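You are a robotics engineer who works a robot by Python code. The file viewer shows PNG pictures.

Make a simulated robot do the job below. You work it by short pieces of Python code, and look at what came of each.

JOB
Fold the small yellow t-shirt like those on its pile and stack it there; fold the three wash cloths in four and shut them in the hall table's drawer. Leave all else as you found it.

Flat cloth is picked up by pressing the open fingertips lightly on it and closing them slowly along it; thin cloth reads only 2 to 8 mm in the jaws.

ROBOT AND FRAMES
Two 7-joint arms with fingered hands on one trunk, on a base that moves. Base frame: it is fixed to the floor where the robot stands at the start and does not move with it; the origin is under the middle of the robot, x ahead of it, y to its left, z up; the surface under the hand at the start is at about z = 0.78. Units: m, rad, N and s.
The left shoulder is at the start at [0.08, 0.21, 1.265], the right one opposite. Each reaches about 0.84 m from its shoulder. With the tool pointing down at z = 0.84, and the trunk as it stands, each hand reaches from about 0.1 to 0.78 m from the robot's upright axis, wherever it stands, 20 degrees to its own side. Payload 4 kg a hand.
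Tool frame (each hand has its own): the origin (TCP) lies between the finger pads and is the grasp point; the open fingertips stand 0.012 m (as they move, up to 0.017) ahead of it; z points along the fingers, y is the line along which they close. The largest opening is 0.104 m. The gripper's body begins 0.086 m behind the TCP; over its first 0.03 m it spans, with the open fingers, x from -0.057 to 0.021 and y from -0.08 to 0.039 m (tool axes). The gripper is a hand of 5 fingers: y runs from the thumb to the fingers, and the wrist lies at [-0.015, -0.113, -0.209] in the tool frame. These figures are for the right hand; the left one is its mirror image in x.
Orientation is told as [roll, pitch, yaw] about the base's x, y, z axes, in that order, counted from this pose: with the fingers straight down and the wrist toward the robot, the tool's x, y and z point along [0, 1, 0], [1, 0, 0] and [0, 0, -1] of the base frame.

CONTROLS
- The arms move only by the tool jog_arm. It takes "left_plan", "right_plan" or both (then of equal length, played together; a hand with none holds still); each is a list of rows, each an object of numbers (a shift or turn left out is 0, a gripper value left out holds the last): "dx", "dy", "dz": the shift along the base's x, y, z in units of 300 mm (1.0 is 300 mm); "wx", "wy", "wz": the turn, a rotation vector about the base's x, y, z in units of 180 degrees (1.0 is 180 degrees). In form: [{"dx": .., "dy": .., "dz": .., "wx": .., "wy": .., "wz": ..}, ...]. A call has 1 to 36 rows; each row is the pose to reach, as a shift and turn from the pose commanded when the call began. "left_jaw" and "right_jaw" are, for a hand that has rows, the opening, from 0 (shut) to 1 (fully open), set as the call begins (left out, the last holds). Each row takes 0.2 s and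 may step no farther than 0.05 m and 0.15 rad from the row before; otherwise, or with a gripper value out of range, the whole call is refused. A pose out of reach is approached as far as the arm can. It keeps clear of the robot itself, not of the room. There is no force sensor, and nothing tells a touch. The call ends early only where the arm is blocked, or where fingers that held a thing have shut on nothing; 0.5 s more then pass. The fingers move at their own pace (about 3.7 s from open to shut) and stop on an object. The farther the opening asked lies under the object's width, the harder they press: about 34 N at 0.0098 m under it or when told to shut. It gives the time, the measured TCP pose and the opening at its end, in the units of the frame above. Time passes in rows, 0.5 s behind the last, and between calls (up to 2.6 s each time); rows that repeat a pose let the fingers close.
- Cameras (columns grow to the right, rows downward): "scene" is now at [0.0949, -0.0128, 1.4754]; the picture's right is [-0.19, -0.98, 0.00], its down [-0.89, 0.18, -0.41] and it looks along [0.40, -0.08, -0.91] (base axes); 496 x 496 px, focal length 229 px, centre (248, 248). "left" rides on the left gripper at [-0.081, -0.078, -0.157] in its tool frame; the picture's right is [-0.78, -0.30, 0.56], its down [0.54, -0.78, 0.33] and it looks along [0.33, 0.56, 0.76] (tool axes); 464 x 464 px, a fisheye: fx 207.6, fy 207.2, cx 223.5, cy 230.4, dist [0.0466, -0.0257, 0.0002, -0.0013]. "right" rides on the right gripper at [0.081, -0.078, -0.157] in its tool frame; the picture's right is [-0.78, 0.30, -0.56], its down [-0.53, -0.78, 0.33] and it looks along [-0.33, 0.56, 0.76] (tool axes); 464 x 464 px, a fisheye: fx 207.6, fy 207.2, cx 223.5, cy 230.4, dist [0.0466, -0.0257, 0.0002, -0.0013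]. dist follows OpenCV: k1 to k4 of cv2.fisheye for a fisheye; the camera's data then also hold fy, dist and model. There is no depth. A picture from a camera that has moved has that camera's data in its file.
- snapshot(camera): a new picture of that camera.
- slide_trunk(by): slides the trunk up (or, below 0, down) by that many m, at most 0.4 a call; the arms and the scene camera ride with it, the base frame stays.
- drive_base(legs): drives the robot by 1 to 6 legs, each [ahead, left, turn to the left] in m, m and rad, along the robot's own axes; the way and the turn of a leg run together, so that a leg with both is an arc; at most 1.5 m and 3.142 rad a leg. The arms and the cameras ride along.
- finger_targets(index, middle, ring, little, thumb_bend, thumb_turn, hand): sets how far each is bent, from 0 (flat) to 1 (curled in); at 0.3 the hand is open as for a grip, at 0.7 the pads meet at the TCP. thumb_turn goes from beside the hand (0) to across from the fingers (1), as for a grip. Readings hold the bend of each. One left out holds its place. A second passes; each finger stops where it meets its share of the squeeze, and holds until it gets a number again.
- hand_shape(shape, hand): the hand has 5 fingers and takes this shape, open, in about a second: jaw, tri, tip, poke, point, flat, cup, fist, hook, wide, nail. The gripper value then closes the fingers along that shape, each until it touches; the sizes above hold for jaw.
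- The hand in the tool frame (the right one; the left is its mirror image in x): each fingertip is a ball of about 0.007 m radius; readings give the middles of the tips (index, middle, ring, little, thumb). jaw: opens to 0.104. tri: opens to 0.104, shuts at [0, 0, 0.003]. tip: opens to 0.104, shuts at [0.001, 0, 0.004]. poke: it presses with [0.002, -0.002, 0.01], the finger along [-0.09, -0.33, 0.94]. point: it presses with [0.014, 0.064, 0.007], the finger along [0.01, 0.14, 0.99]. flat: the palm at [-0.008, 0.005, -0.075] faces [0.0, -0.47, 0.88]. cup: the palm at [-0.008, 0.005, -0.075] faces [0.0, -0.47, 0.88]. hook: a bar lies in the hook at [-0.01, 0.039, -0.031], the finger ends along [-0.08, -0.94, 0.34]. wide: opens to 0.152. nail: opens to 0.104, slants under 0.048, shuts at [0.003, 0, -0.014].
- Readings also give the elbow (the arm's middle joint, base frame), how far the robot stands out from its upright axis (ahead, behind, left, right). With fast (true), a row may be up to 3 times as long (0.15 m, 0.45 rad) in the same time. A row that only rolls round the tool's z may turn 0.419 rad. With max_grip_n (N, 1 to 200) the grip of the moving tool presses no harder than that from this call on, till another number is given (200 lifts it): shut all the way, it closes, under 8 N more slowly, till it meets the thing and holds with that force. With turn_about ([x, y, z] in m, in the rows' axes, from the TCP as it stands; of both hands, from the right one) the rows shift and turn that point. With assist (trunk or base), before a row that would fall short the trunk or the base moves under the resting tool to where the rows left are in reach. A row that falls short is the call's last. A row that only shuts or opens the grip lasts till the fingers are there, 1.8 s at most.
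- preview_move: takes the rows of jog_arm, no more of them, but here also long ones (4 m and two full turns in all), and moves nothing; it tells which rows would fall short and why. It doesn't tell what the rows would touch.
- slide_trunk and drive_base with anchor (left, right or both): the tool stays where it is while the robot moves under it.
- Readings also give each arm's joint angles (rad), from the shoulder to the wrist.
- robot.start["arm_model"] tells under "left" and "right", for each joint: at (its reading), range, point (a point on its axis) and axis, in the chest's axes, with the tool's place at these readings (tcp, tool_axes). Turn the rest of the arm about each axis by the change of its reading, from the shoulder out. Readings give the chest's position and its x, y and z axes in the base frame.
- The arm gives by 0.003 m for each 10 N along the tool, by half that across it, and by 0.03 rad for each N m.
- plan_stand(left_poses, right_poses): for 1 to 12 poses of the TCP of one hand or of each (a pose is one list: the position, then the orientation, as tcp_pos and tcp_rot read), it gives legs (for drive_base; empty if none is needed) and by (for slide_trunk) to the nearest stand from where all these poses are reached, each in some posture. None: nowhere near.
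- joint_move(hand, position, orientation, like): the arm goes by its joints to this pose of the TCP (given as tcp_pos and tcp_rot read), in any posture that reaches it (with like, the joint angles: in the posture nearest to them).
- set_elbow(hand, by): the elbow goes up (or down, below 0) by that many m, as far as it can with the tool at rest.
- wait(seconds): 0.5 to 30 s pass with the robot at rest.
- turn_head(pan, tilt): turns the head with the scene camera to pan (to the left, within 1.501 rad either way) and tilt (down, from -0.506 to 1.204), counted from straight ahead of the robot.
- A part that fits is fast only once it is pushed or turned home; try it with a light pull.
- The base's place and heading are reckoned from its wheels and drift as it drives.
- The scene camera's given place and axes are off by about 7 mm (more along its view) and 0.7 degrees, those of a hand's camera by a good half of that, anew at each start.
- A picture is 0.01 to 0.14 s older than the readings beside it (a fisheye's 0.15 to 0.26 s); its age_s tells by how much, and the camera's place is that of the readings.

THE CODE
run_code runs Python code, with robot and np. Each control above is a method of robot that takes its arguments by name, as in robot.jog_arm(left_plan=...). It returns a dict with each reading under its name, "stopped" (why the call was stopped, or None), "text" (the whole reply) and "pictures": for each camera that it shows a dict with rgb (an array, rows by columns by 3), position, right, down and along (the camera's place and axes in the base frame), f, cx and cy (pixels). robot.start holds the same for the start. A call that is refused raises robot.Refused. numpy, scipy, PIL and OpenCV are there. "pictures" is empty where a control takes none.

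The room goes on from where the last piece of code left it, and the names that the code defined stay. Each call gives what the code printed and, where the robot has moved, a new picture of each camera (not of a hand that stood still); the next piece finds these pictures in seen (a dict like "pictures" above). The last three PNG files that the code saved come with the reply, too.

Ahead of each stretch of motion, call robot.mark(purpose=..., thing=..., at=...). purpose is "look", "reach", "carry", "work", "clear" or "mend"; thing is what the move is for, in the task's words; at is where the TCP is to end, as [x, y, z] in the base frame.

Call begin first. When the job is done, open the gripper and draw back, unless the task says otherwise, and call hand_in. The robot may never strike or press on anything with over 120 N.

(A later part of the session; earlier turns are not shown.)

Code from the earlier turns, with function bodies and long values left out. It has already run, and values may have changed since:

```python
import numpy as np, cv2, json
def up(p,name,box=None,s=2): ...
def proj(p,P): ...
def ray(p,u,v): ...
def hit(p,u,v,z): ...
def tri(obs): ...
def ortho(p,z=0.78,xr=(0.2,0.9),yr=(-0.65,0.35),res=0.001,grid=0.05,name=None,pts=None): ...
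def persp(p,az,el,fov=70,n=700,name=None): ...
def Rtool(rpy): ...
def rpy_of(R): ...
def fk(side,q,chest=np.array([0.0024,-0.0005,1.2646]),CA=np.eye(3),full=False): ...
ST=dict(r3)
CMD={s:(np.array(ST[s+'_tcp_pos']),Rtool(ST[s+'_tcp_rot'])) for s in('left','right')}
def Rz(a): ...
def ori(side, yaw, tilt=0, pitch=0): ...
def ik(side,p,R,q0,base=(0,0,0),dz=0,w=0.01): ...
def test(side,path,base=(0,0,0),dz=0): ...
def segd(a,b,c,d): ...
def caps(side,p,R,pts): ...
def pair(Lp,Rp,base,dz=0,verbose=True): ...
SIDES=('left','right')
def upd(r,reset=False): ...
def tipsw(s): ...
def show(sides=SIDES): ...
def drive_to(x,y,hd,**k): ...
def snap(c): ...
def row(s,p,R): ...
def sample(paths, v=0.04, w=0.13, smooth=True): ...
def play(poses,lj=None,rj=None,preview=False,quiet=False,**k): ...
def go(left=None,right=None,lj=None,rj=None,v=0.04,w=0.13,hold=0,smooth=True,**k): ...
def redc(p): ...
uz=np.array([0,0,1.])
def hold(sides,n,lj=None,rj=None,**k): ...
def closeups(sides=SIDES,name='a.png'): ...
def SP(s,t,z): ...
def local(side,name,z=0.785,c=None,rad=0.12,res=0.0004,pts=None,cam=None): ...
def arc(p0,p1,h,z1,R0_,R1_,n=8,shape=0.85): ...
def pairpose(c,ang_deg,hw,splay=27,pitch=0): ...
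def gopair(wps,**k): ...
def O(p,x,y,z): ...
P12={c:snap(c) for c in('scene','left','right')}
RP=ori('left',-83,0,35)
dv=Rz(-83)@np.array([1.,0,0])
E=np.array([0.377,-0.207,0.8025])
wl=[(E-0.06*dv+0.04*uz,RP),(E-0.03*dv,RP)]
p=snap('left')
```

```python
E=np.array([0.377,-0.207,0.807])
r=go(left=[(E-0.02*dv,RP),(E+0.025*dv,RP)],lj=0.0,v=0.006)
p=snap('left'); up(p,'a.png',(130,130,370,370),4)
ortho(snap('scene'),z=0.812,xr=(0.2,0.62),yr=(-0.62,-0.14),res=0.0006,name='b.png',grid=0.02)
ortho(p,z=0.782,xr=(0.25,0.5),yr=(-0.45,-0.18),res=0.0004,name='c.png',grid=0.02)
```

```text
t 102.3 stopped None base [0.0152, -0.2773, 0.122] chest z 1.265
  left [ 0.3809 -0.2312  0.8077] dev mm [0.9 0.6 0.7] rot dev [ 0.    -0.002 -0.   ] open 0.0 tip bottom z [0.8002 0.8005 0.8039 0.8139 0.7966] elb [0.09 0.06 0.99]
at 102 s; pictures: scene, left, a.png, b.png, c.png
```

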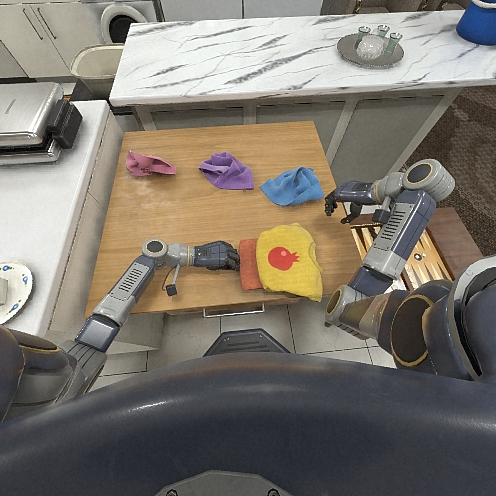

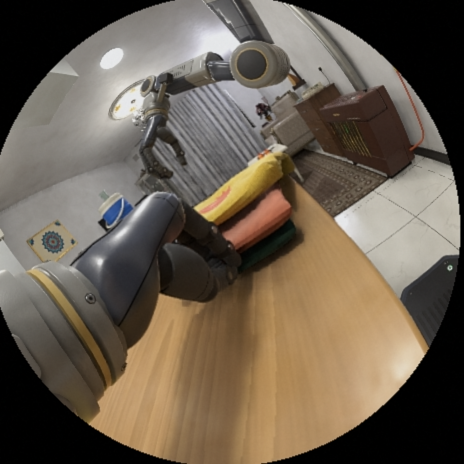

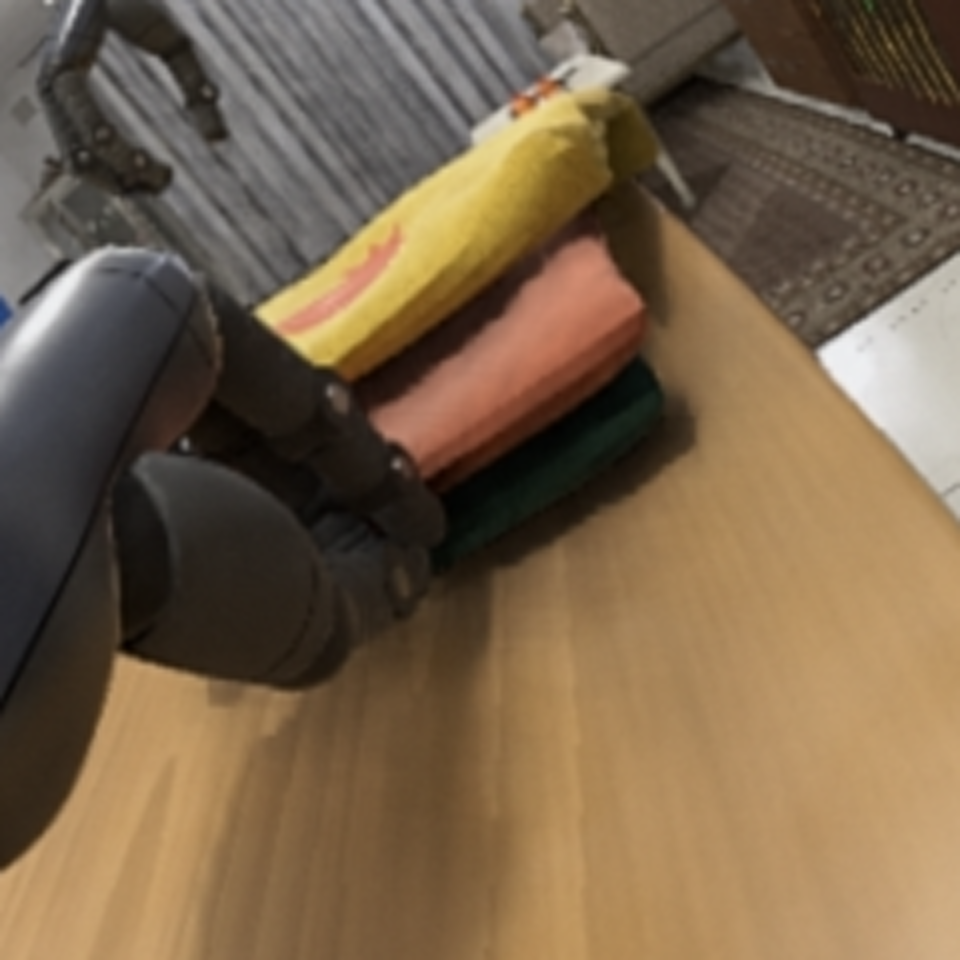

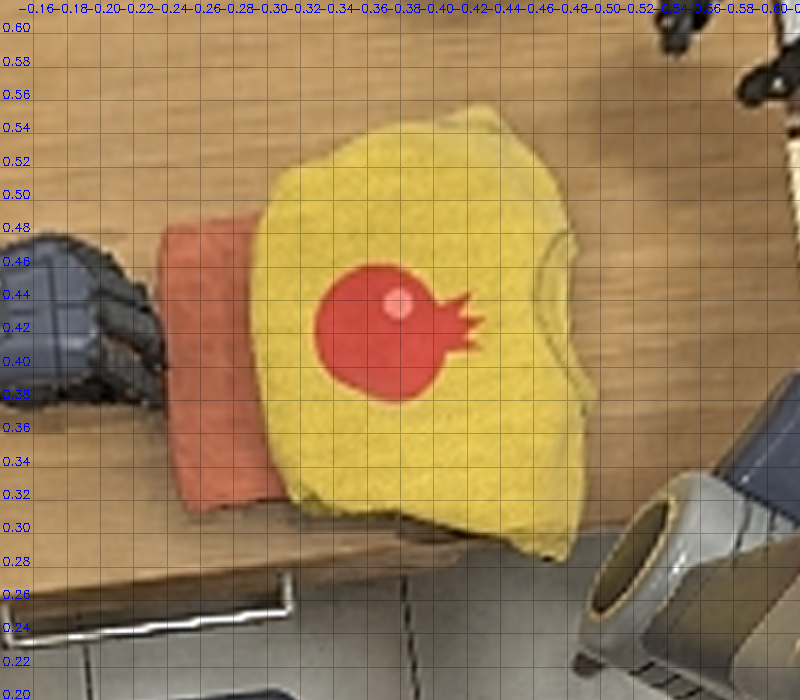

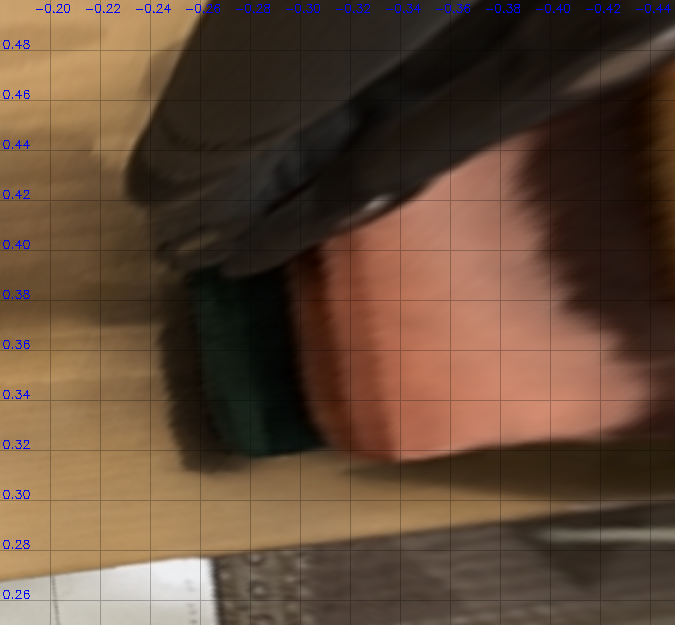

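```python
r=go(left=[(E+0.058*dv+0.001*uz,RP)],v=0.006,quiet=True)
r=go(left=[(E+0.03*dv+0.005*uz,RP),(E+0.0*dv+0.09*uz,ori('left',-83,0,15))],v=[0.015,0.03])
P13={c:snap(c) for c in('scene','left','right')}
for c,n in zip(('scene','left','right'),'abc'): ortho(P13[c],z=0.812,xr=(0.2,0.62),yr=(-0.66,-0.18),res=0.0006,name=n+'.png',grid=0.02)
```

```text
t 105.6 stopped None base [0.0151, -0.2774, 0.122] chest z 1.2655
  left [ 0.3781 -0.2073  0.8978] dev mm [ 1.1 -0.3  0.8] rot dev [ 0.004  0.    -0.   ] open 0.0 tip bottom z [0.8884 0.8883 0.8924 0.9037 0.888 ] elb [0.12 0.12 1.03]
at 106 s; pictures: scene, left, a.png, b.png, c.png
```

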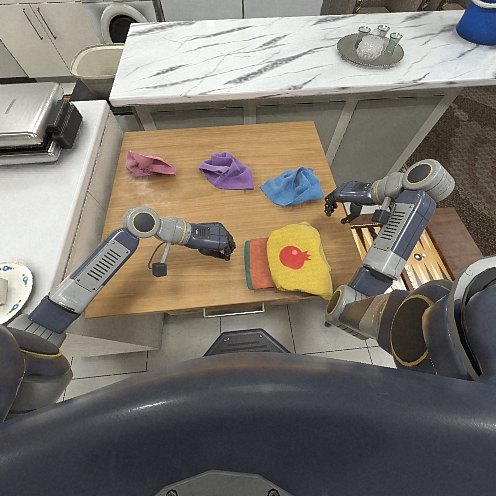

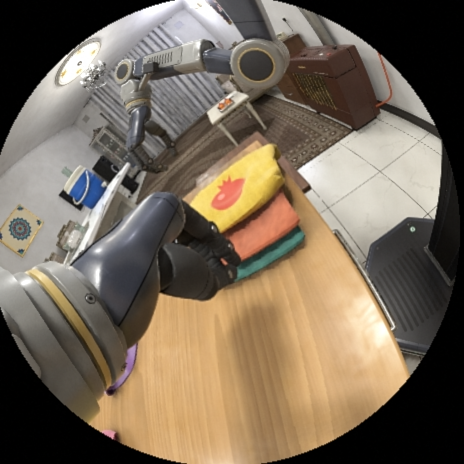

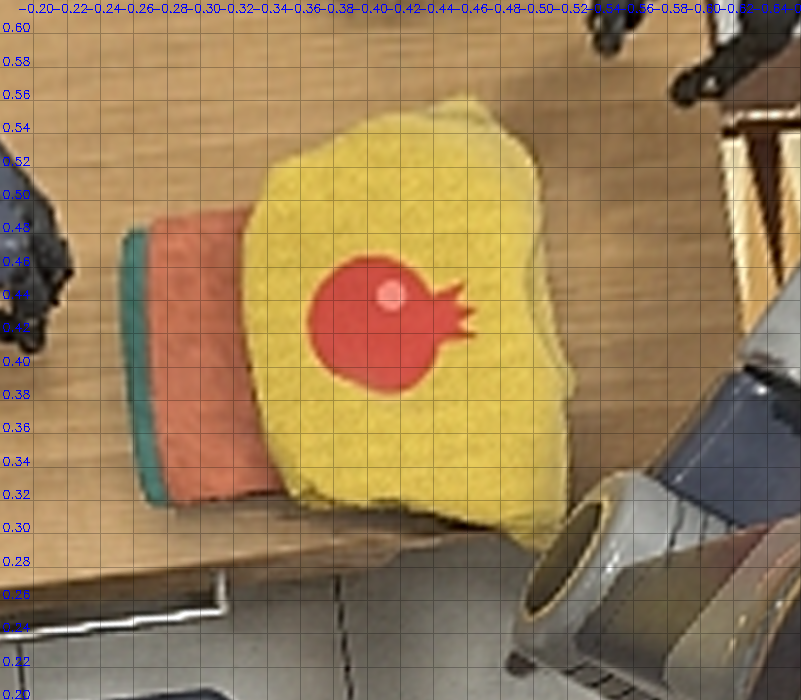

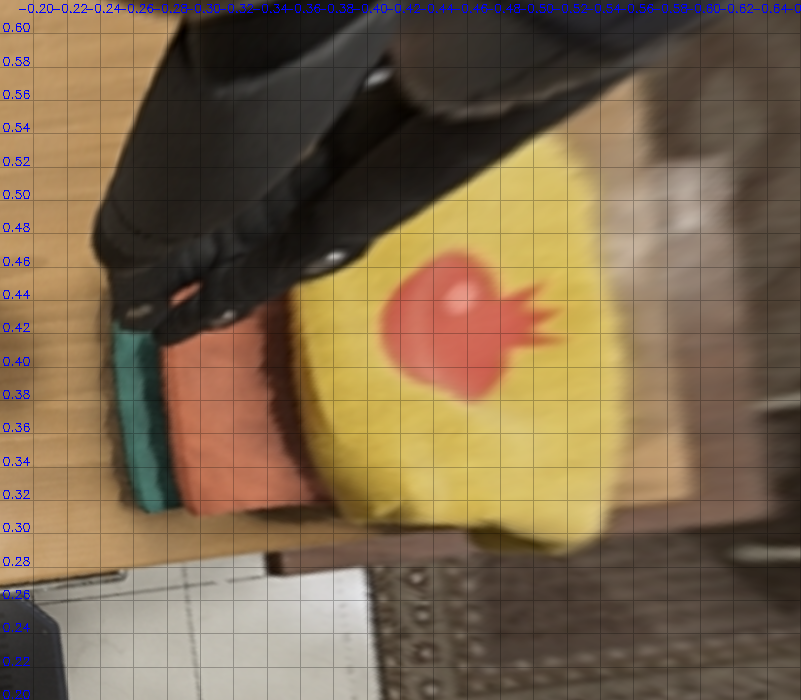

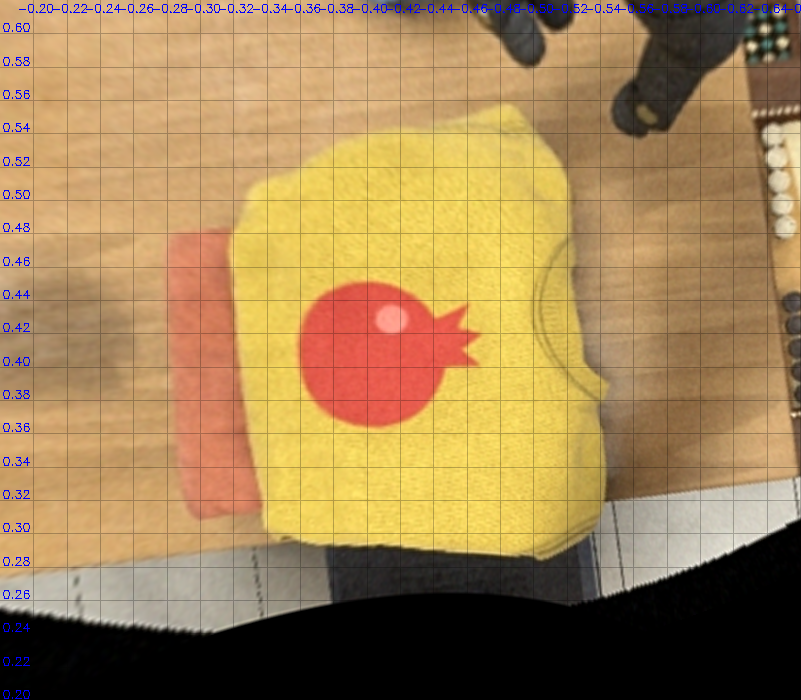

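```python
RL=ori('left',-83,0); RR=ori('right',95,0)
gL=np.array([0.330,-0.362,0.837]); gR=np.array([0.487,-0.343,0.837])
robot.mark(purpose="mend",thing="small yellow t-shirt",at=list(gR))
r=go(left=[(gL+0.06*uz+[0,0.03,0],RL),(gL+0.02*uz,RL)],right=[(gR+0.07*uz+[0.01,-0.03,0],RR),(gR+0.02*uz,RR)],lj=0.33,rj=0.33,v=[0.03,0.015],hold=1)
local('left','a.png',z=0.83,rad=0.12); local('right','b.png',z=0.83,rad=0.12)
```

```text
t 108.0 stopped None base [0.0152, -0.2774, 0.122] chest z 1.2661
  left [ 0.3307 -0.3622  0.8574] dev mm [ 0.7 -0.2  0.4] rot dev [ 0.002  0.002 -0.003] open 0.0343 tip bottom z [0.8465 0.8465 0.85   0.8624 0.8481] elb [0.23 0.03 1.03]
  right [ 0.4871 -0.3423  0.8569] dev mm [ 0.1  0.7 -0.1] rot dev [ 0.004  0.002 -0.   ] open 0.0331 tip bottom z [0.8471 0.8461 0.8497 0.8623 0.8465] elb [ 0.22 -0.48  0.98]
at 108 s; pictures: scene, right, left, a.png, b.png
```

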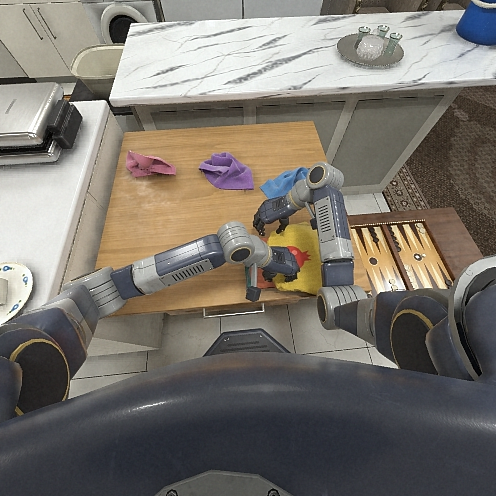

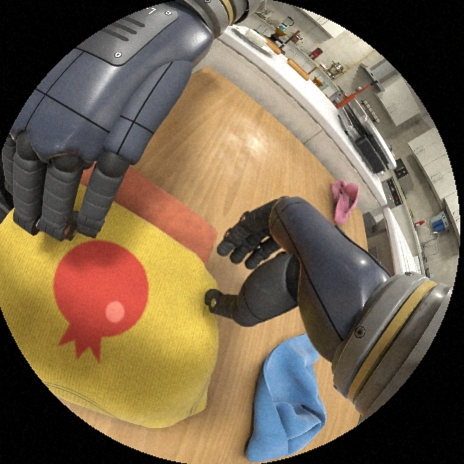

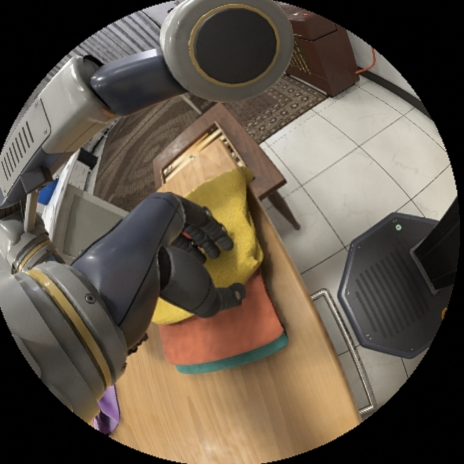

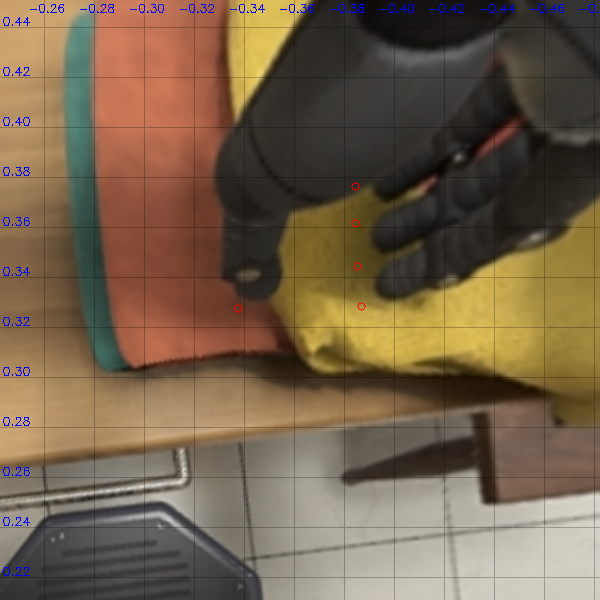

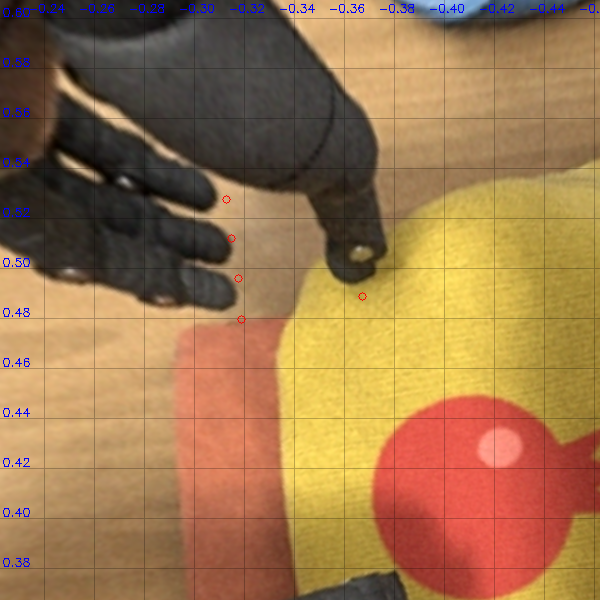

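```python
gL=np.array([0.331,-0.369,0.836]); gR=np.array([0.476,-0.351,0.836])
r=go(left=[(gL,RL)],right=[(gR,RR)],v=0.006)
dz=[ST[s+'_tcp_pos'][2]-CMD[s][0][2] for s in SIDES]
closeups()
```

```text
t 109.5 stopped None base [0.0152, -0.2773, 0.122] chest z 1.2664
  left [ 0.3313 -0.369   0.8399] dev mm [0.3 0.  3.9] rot dev [-0.006 -0.005 -0.001] open 0.0348 tip bottom z [0.8297 0.8299 0.8329 0.8454 0.8303] elb [0.22 0.02 1.02]
  right [ 0.4773 -0.3498  0.8399] dev mm [1.3 1.2 3.9] rot dev [ 0.    -0.005 -0.   ] open 0.0324 tip bottom z [0.83   0.8291 0.8328 0.8455 0.8303] elb [ 0.21 -0.48  0.98]
at 109 s; pictures: scene, right, left, a.png
```

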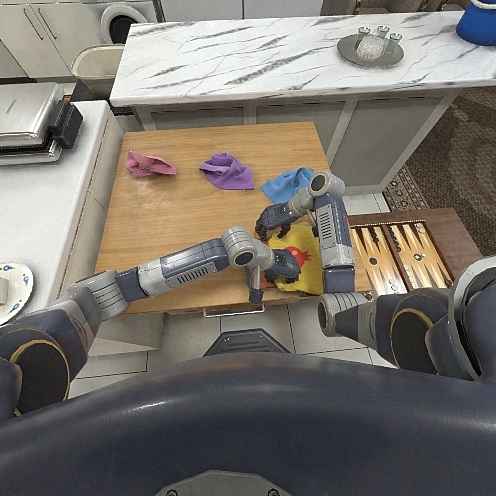

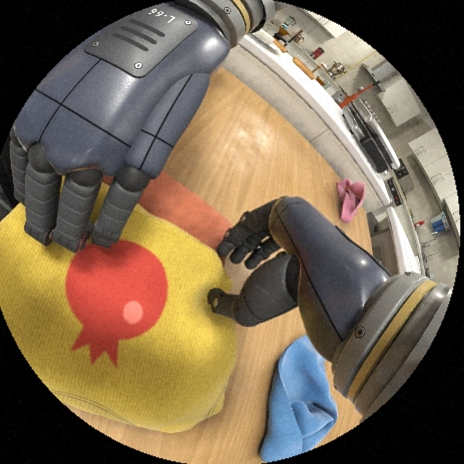

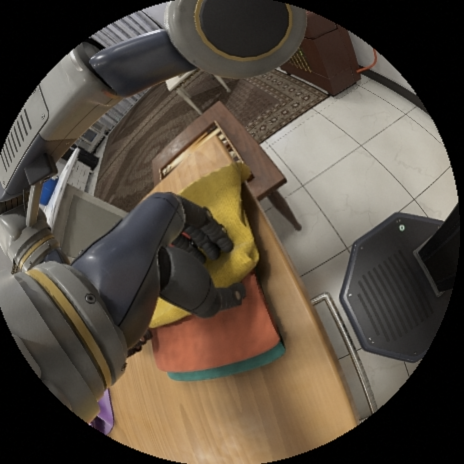

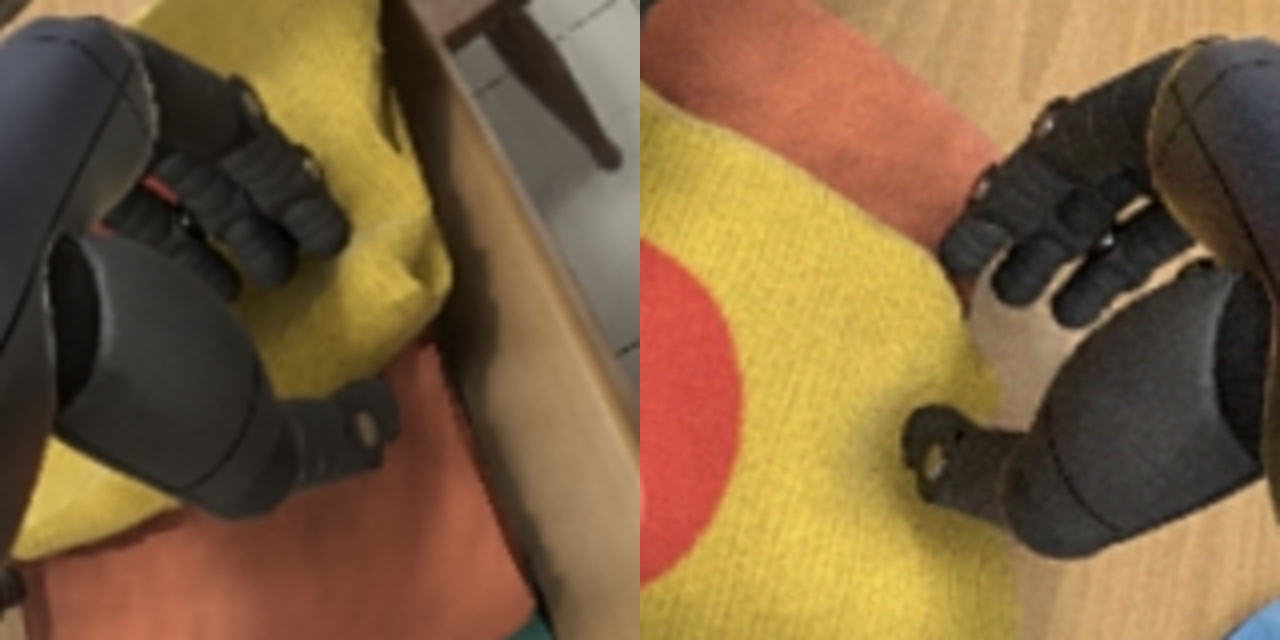

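```python
gL[2]=gR[2]=0.8392
r=go(left=[(gL,RL)],right=[(gR,RR)],lj=0,rj=0,v=0.003,hold=8)
closeups()
r=go(left=[(gL+0.02*uz,RL),(gL+0.09*uz+0.05*dv,RL)],right=[(gR+0.02*uz,RR),(gR+0.09*uz+0.05*dv,RR)],v=[0.008,0.018])
```

```text
t 112.0 stopped None base [0.0151, -0.2773, 0.122] chest z 1.2661
  left [ 0.3312 -0.37    0.8417] dev mm [ 0.2 -1.   2.5] rot dev [-0.005 -0.001 -0.003] open 0.0 tip bottom z [0.8306 0.8308 0.8343 0.8461 0.8318] elb [0.22 0.02 1.02]
  right [ 0.4769 -0.3509  0.8403] dev mm [0.9 0.1 1.1] rot dev [ 0.004 -0.002 -0.002] open 0.0 tip bottom z [0.8289 0.828  0.8335 0.8458 0.8302] elb [ 0.21 -0.48  0.98]
t 115.3 stopped None base [0.0152, -0.2774, 0.122] chest z 1.2659
  left [ 0.3379 -0.4189  0.9301] dev mm [ 0.8 -0.3  0.9] rot dev [ 0.002  0.002 -0.001] open 0.0 tip bottom z [0.9174 0.9192 0.9226 0.9344 0.9203] elb [ 0.29 -0.02  1.06]
  right [ 0.4824 -0.4007  0.929 ] dev mm [ 0.3 -0.1 -0.2] rot dev [ 0.004  0.002 -0.002] open 0.0 tip bottom z [0.9176 0.9167 0.922  0.9343 0.9188] elb [ 0.24 -0.49  0.99]
at 115 s; pictures: scene, right, left, a.png
```

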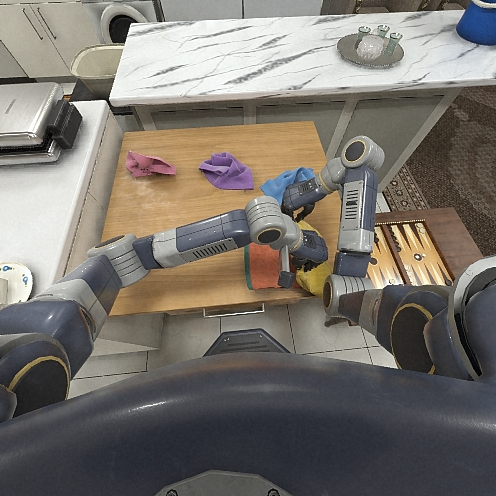

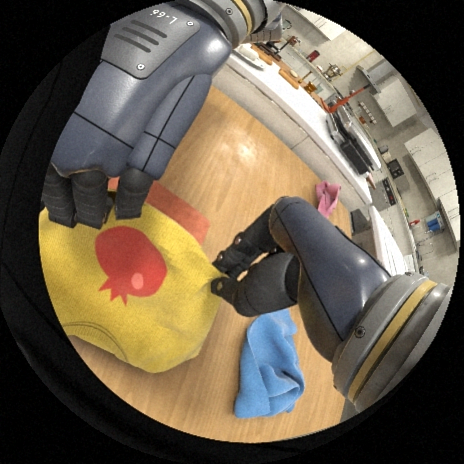

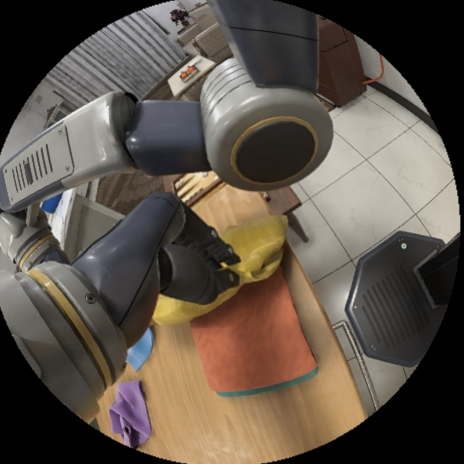

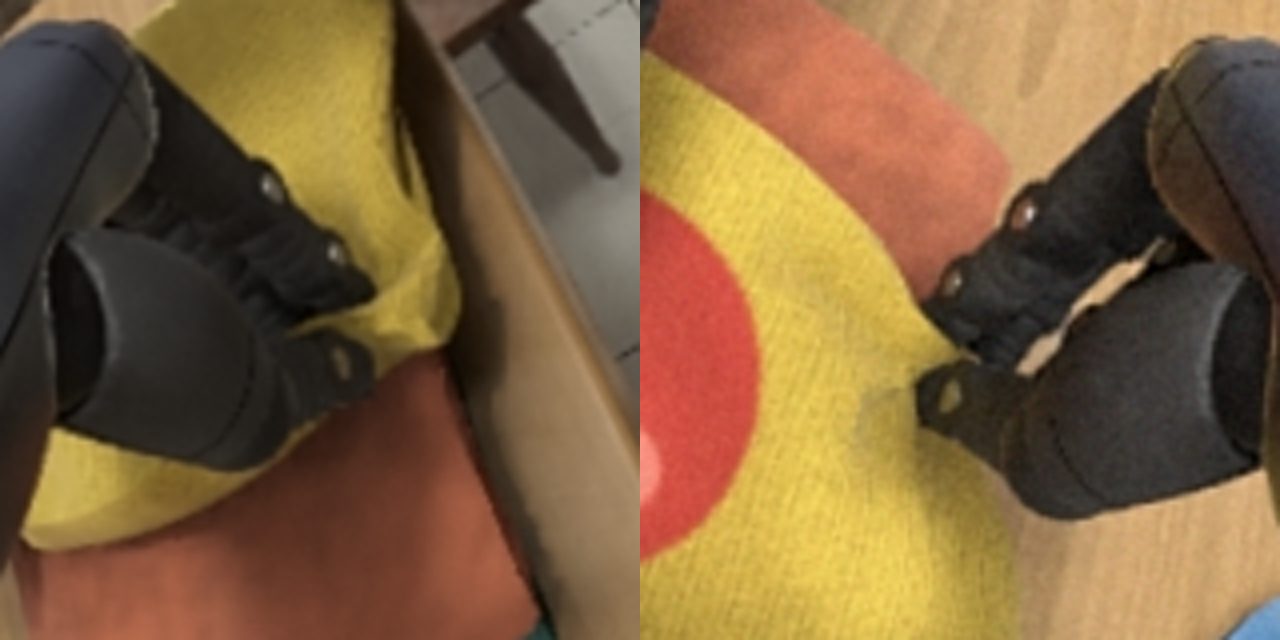

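```python
def NF(c,ang=7,hw=0.073,pl=0,pr=0,yl=0,yr=0):
    u=Rz(ang)@np.array([1.,0,0]); c=np.array(c,float)
    return (c-hw*u,ori('left',ang-90+yl,0,pl)),(c+hw*u,ori('right',ang+88+yr,0,pr))
def goNF(wps,**k):
    P=[NF(*w) if isinstance(w,tuple) else NF(**w) for w in wps]; return go(left=[p[0] for p in P],right=[p[1] for p in P],**k)
W=[dict(c=[0.412,-0.41,1.02],pr=10),dict(c=[0.415,-0.34,1.085],pr=15),dict(c=[0.43,-0.10,1.07],pr=10,pl=10)]
r=goNF(W,v=0.025,preview=True)
if 'every row is in reach' in r['text']:
    r=goNF(W,v=0.025)
    r=drive_to(0.03,-0.17,12)
    W=[dict(c=[0.405,0.185,1.04],pr=15,pl=15,ang=6),dict(c=[0.406,0.175,1.0],pr=12,pl=10,ang=6),dict(c=[0.412,0.12,0.965],pr=10,pl=5,ang=6),dict(c=[0.43,-0.05,0.812],ang=6)]
    r=goNF(W,preview=True)
```

```text
18 rows: every row is in reach
left fingertips at the last pose, as now bent (base frame): [[0.353, -0.115, 1.066], [0.372, -0.112, 1.067], [0.386, -0.106, 1.07], [0.401, -0.103, 1.082], [0.359, -0.099, 1.065]]
right fingertips at the last pose, as now bent (base frame): [[0.496, -0.09, 1.066], [0.513, -0.086, 1.065], [0.529, -0.089, 1.07], [0.545, -0.088, 1.082], [0.506, -0.102, 1.065]]
t 123.0 stopped None base [0.0151, -0.2773, 0.122] chest z 1.2651
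  left [ 0.3584 -0.107   1.0705] dev mm [0.9 1.9 0.5] rot dev [0.002 0.    0.002] open 0.0 tip bottom z [1.0595 1.0603 1.063  1.0749 1.0581] elb [0.15 0.14 1.06]
  right [ 0.5022 -0.0902  1.0696] dev mm [-0.3  0.9 -0.4] rot dev [0.003 0.    0.002] open 0.0 tip bottom z [1.0584 1.0579 1.0626 1.075  1.0581] elb [ 0.38 -0.45  1.11]
t 124.9 stopped None base [0.0334, -0.1738, 0.212] chest z 1.2651
  left [0.3566 0.0282 1.0705] dev mm [0. 0. 0.] rot dev [0. 0. 0.] open 0.0 tip bottom z [1.0595 1.0603 1.063  1.0749 1.0581] elb [0.13 0.25 1.06]
  right [0.4985 0.0573 1.0694] dev mm [0. 0. 0.] rot dev [0. 0. 0.] open 0.0 tip bottom z [1.0586 1.0577 1.0624 1.0748 1.0583] elb [ 0.41 -0.32  1.11]
18 rows: every row is in reach
left fingertips at the last pose, as now bent (base frame): [[0.352, -0.065, 0.807], [0.371, -0.062, 0.808], [0.385, -0.057, 0.812], [0.4, -0.056, 0.824], [0.358, -0.049, 0.809]]
right fingertips at the last pose, as now bent (base frame): [[0.497, -0.042, 0.808], [0.514, -0.039, 0.807], [0.53, -0.041, 0.812], [0.545, -0.039, 0.824], [0.505, -0.055, 0.809]]
at 125 s; pictures: scene, right, left
```

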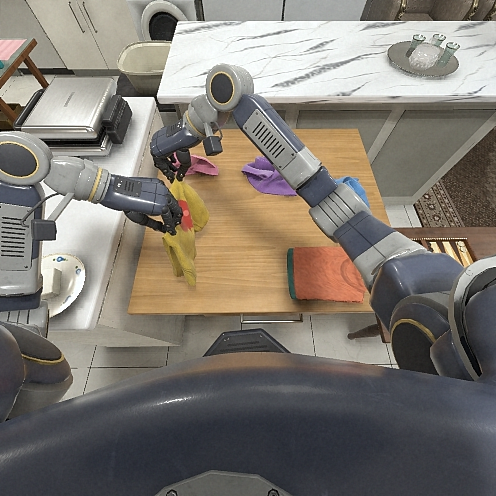

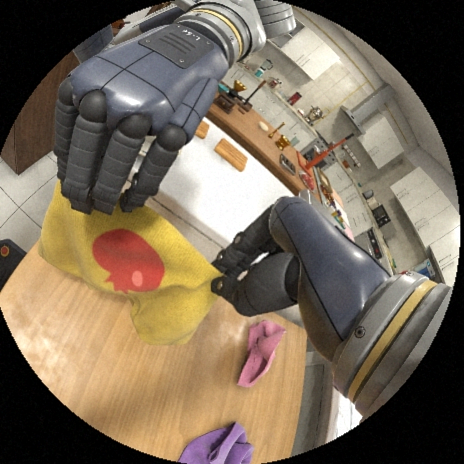

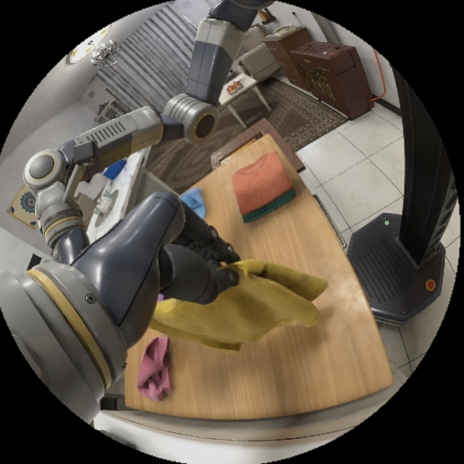

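```python
robot.mark(purpose="mend",thing="small yellow t-shirt",at=[0.503,-0.042,0.812])
r=goNF(W,v=[0.025,0.015,0.018,0.018])
P14={c:snap(c) for c in('scene','left','right')}
for c,n in zip(('scene','left','right'),'abc'): ortho(P14[c],z=0.795,xr=(0.22,0.64),yr=(-0.16,0.28),res=0.0006,name=n+'.png',grid=0.02)
```

```text
t 131.9 stopped None base [0.0334, -0.1741, 0.21] chest z 1.2648
  left [ 0.3574 -0.0595  0.8118] dev mm [ 0.  -1.9 -0.2] rot dev [ 0.002 -0.002 -0.005] open 0.0 tip bottom z [0.7997 0.8009 0.8045 0.8163 0.8019] elb [0.11 0.22 1.02]
  right [ 0.5028 -0.0435  0.8126] dev mm [ 0.2 -1.1  0.6] rot dev [ 0. -0.  0.] open 0.0 tip bottom z [0.8018 0.8003 0.8057 0.818  0.8031] elb [ 0.32 -0.38  1.01]
at 132 s; pictures: scene, right, left, a.png, b.png, c.png
```

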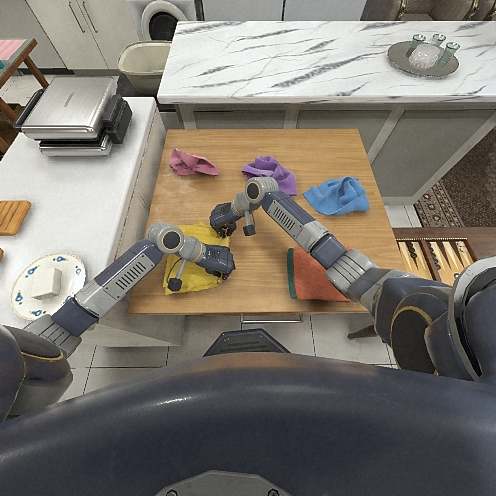

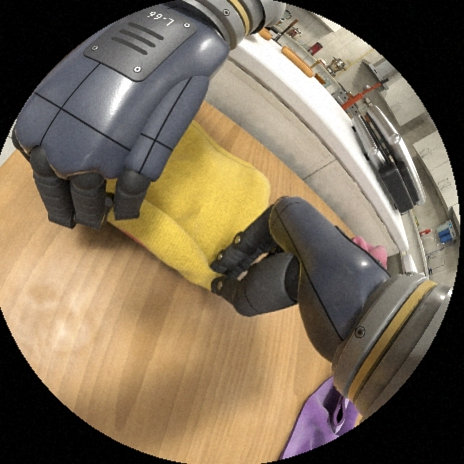

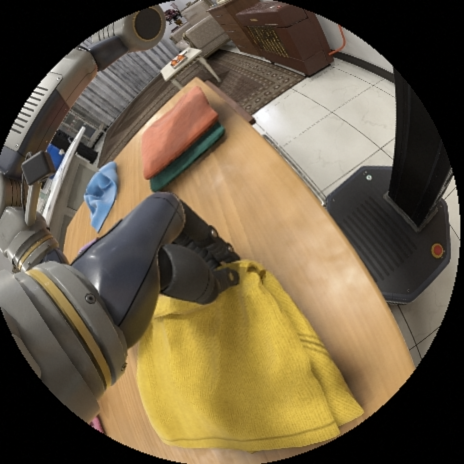

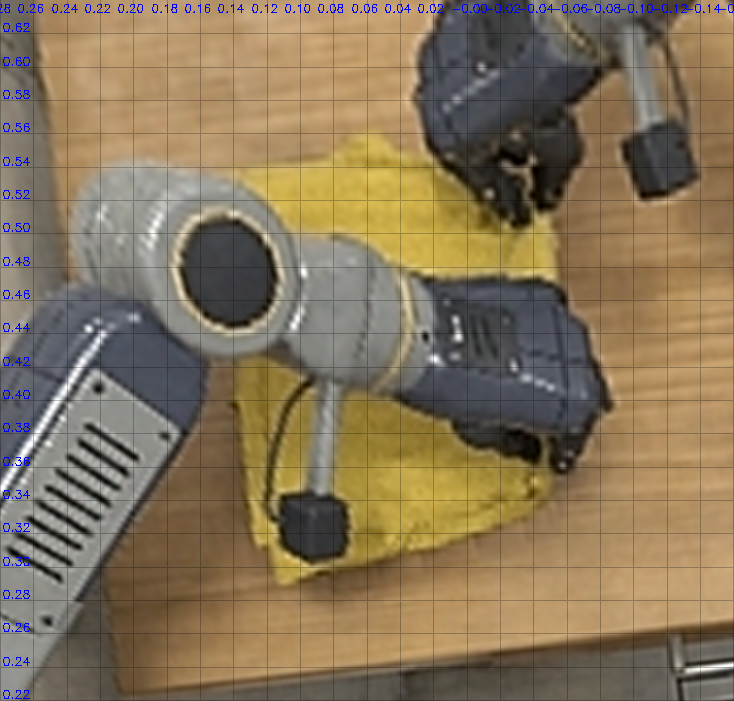

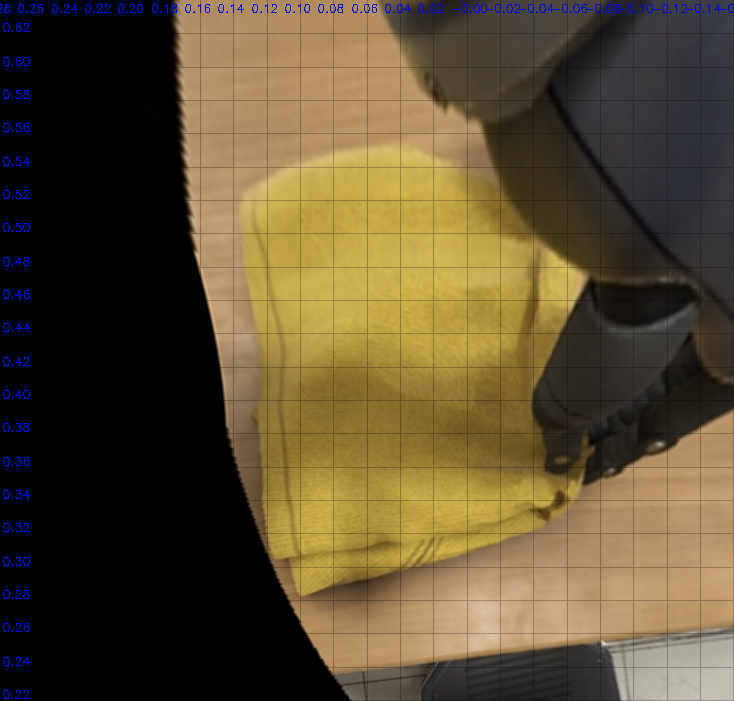

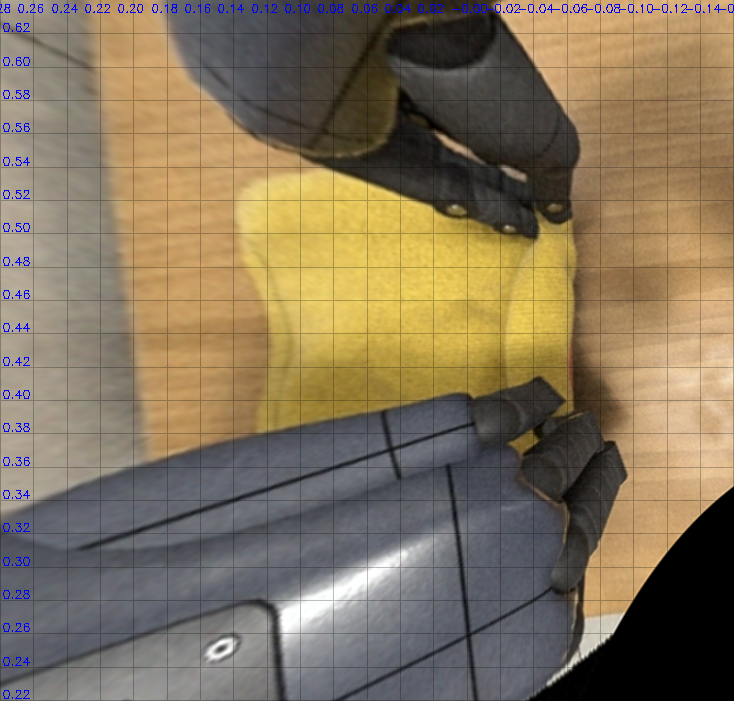

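```python
r=goNF([dict(c=[0.43,-0.058,0.816],ang=6)],lj=0.3,rj=0.3,v=0.0018,quiet=True)
r=goNF([dict(c=[0.43,-0.06,0.86],ang=6),dict(c=[0.415,0.10,0.865],ang=5,hw=0.085,pr=10)],v=[0.02,0.03])
P15={c:snap(c) for c in('scene','left','right')}
for c,n in zip(('left','right'),'ab'): ortho(P15[c],z=0.795,xr=(0.22,0.64),yr=(-0.16,0.28),res=0.0006,name=n+'.png',grid=0.02)
```

```text
t 135.4 stopped None base [0.0334, -0.1741, 0.21] chest z 1.2653
  left [0.3303 0.0907 0.8653] dev mm [-0.  -1.9  0.3] rot dev [ 0.002  0.    -0.003] open 0.0338 tip bottom z [0.8546 0.8549 0.8589 0.8699 0.8553] elb [0.04 0.26 1.06]
  right [0.5    0.106  0.8651] dev mm [ 0.3 -1.4  0.1] rot dev [ 0.001  0.    -0.005] open 0.0312 tip bottom z [0.8583 0.8583 0.8611 0.8744 0.8509] elb [ 0.35 -0.29  1.05]
at 135 s; pictures: scene, right, left, a.png, b.png
```

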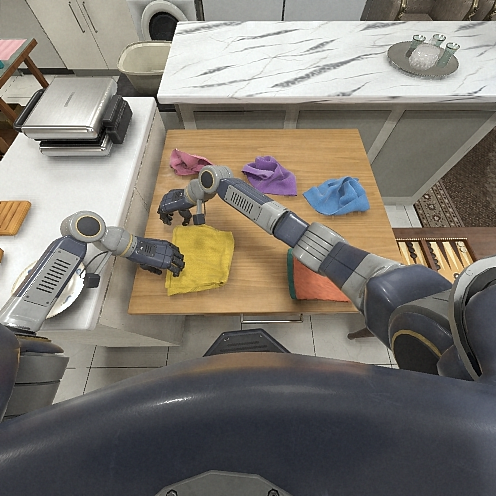

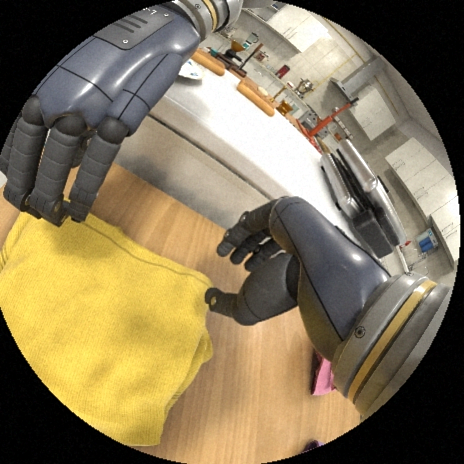

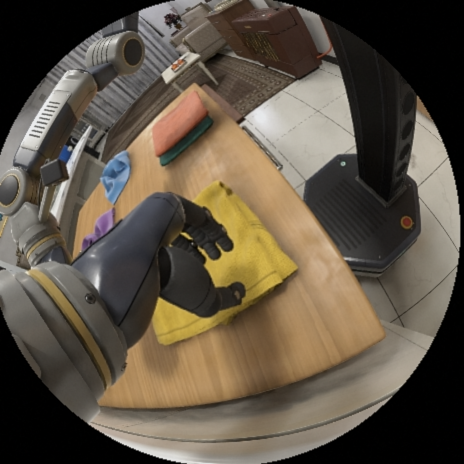

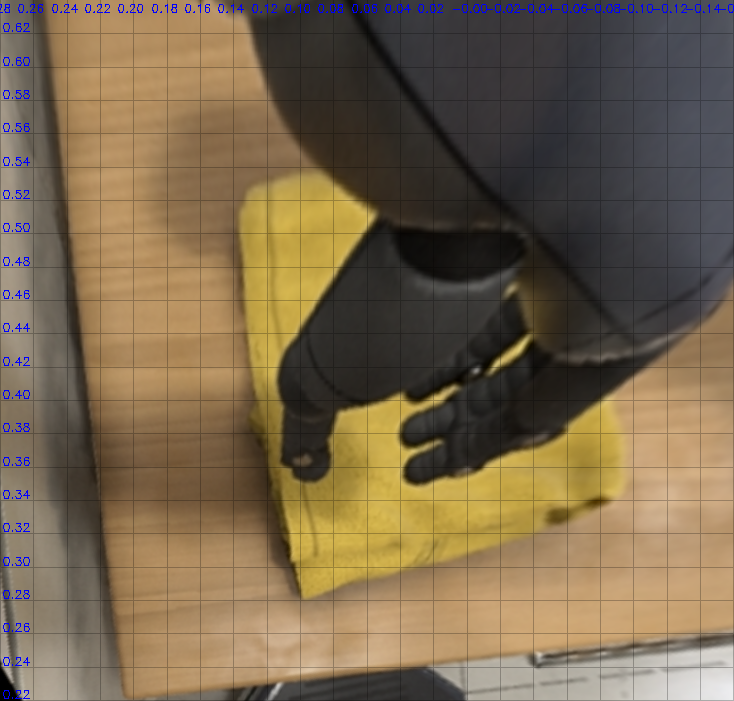

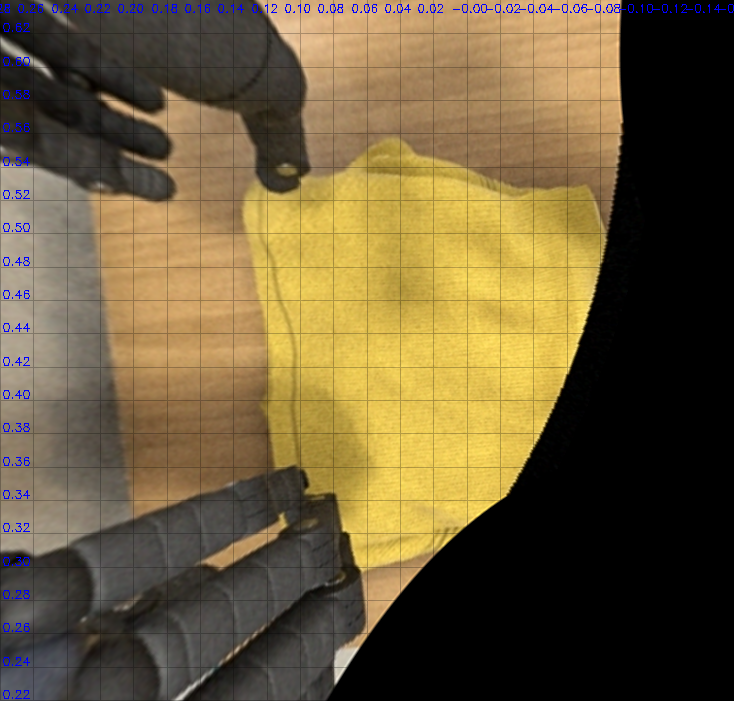

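```python
RL=ori('left',-82,0); RR=ori('right',95,0)
gL=np.array([0.326,0.097,0.798]); gR=np.array([0.508,0.117,0.795])
r=go(left=[(gL+0.02*uz,RL),(gL,RL)],right=[(gR+0.02*uz,RR),(gR,RR)],v=[0.02,0.007])
closeups()
```

```text
t 137.1 stopped None base [0.0334, -0.1741, 0.21] chest z 1.2651
  left [0.3257 0.0945 0.7986] dev mm [-0.3 -2.5  0.6] rot dev [-0.005 -0.004 -0.002] open 0.0274 tip bottom z [0.7886 0.7888 0.7918 0.8035 0.7901] elb [0.03 0.25 1.04]
  right [0.508  0.1169 0.7967] dev mm [ 0.  -0.1  1.7] rot dev [0.002 0.    0.002] open 0.0317 tip bottom z [0.7858 0.7857 0.7885 0.8018 0.7872] elb [ 0.36 -0.23  1.09]
at 137 s; pictures: scene, right, left, a.png
```

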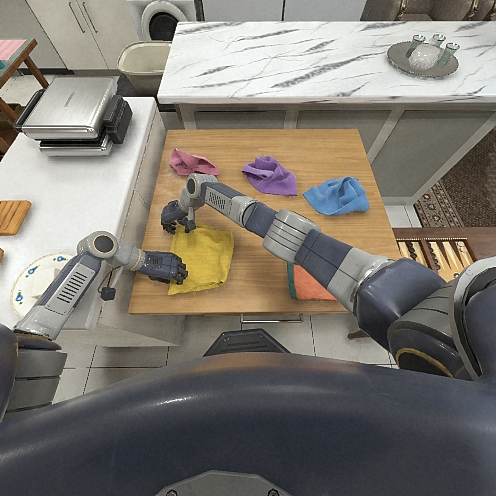

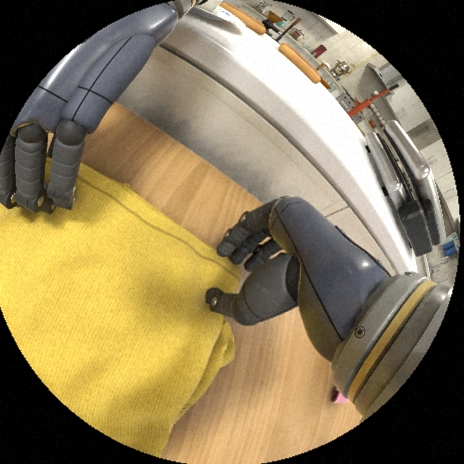

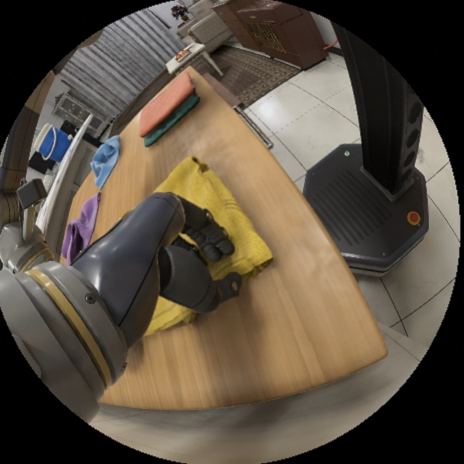

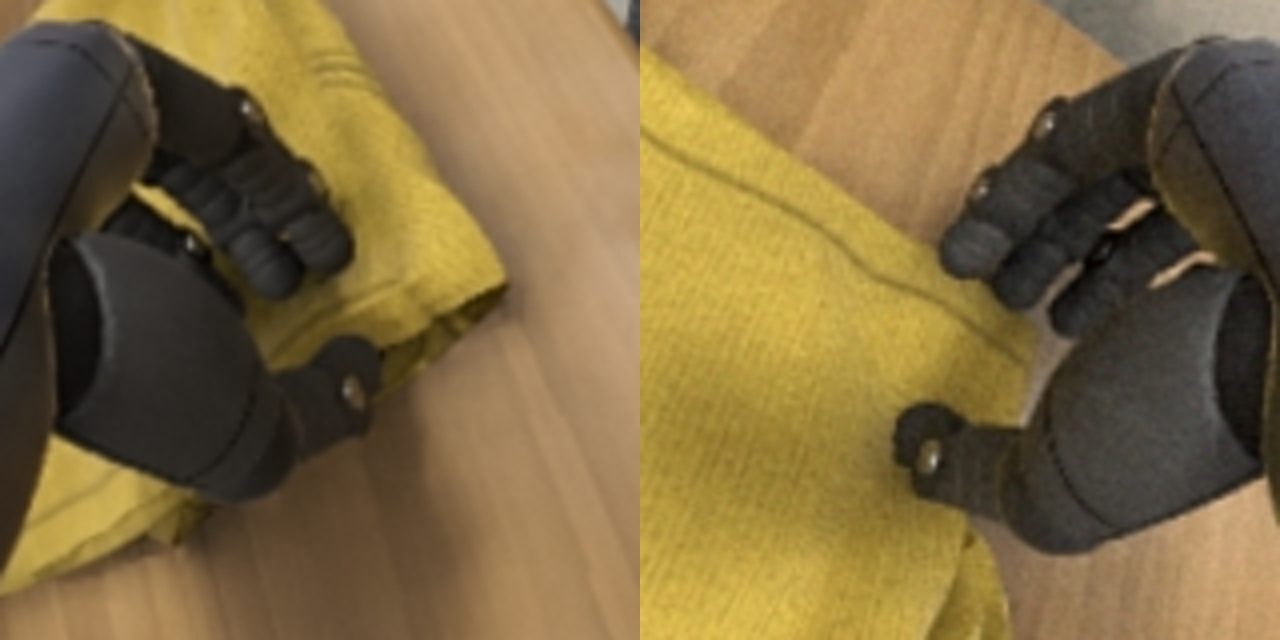

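```python
r=hold(SIDES,2,0,0,quiet=True)
dv6=Rz(-84)@np.array([1.,0,0])
r=go(left=[(gL+0.02*uz,RL),(gL+0.07*uz+0.04*dv6,RL)],right=[(gR+0.02*uz,RR),(gR+0.07*uz+0.04*dv6,RR)],v=[0.008,0.015])
up(snap('left'),'a.png',(130,130,370,370),4)
```

```text
t 141.5 stopped None base [0.0334, -0.1741, 0.21] chest z 1.2653
  left [0.3303 0.056  0.8682] dev mm [ 0.1 -1.2  0.2] rot dev [-0.003 -0.002 -0.002] open 0.0019 tip bottom z [0.8563 0.8577 0.8606 0.8729 0.8602] elb [0.04 0.26 1.05]
  right [0.5122 0.0769 0.8647] dev mm [ 0.  -0.3 -0.3] rot dev [0.002 0.    0.002] open 0.0 tip bottom z [0.8534 0.8538 0.8581 0.8692 0.8537] elb [ 0.37 -0.29  1.07]
at 142 s; pictures: scene, right, left, a.png
```

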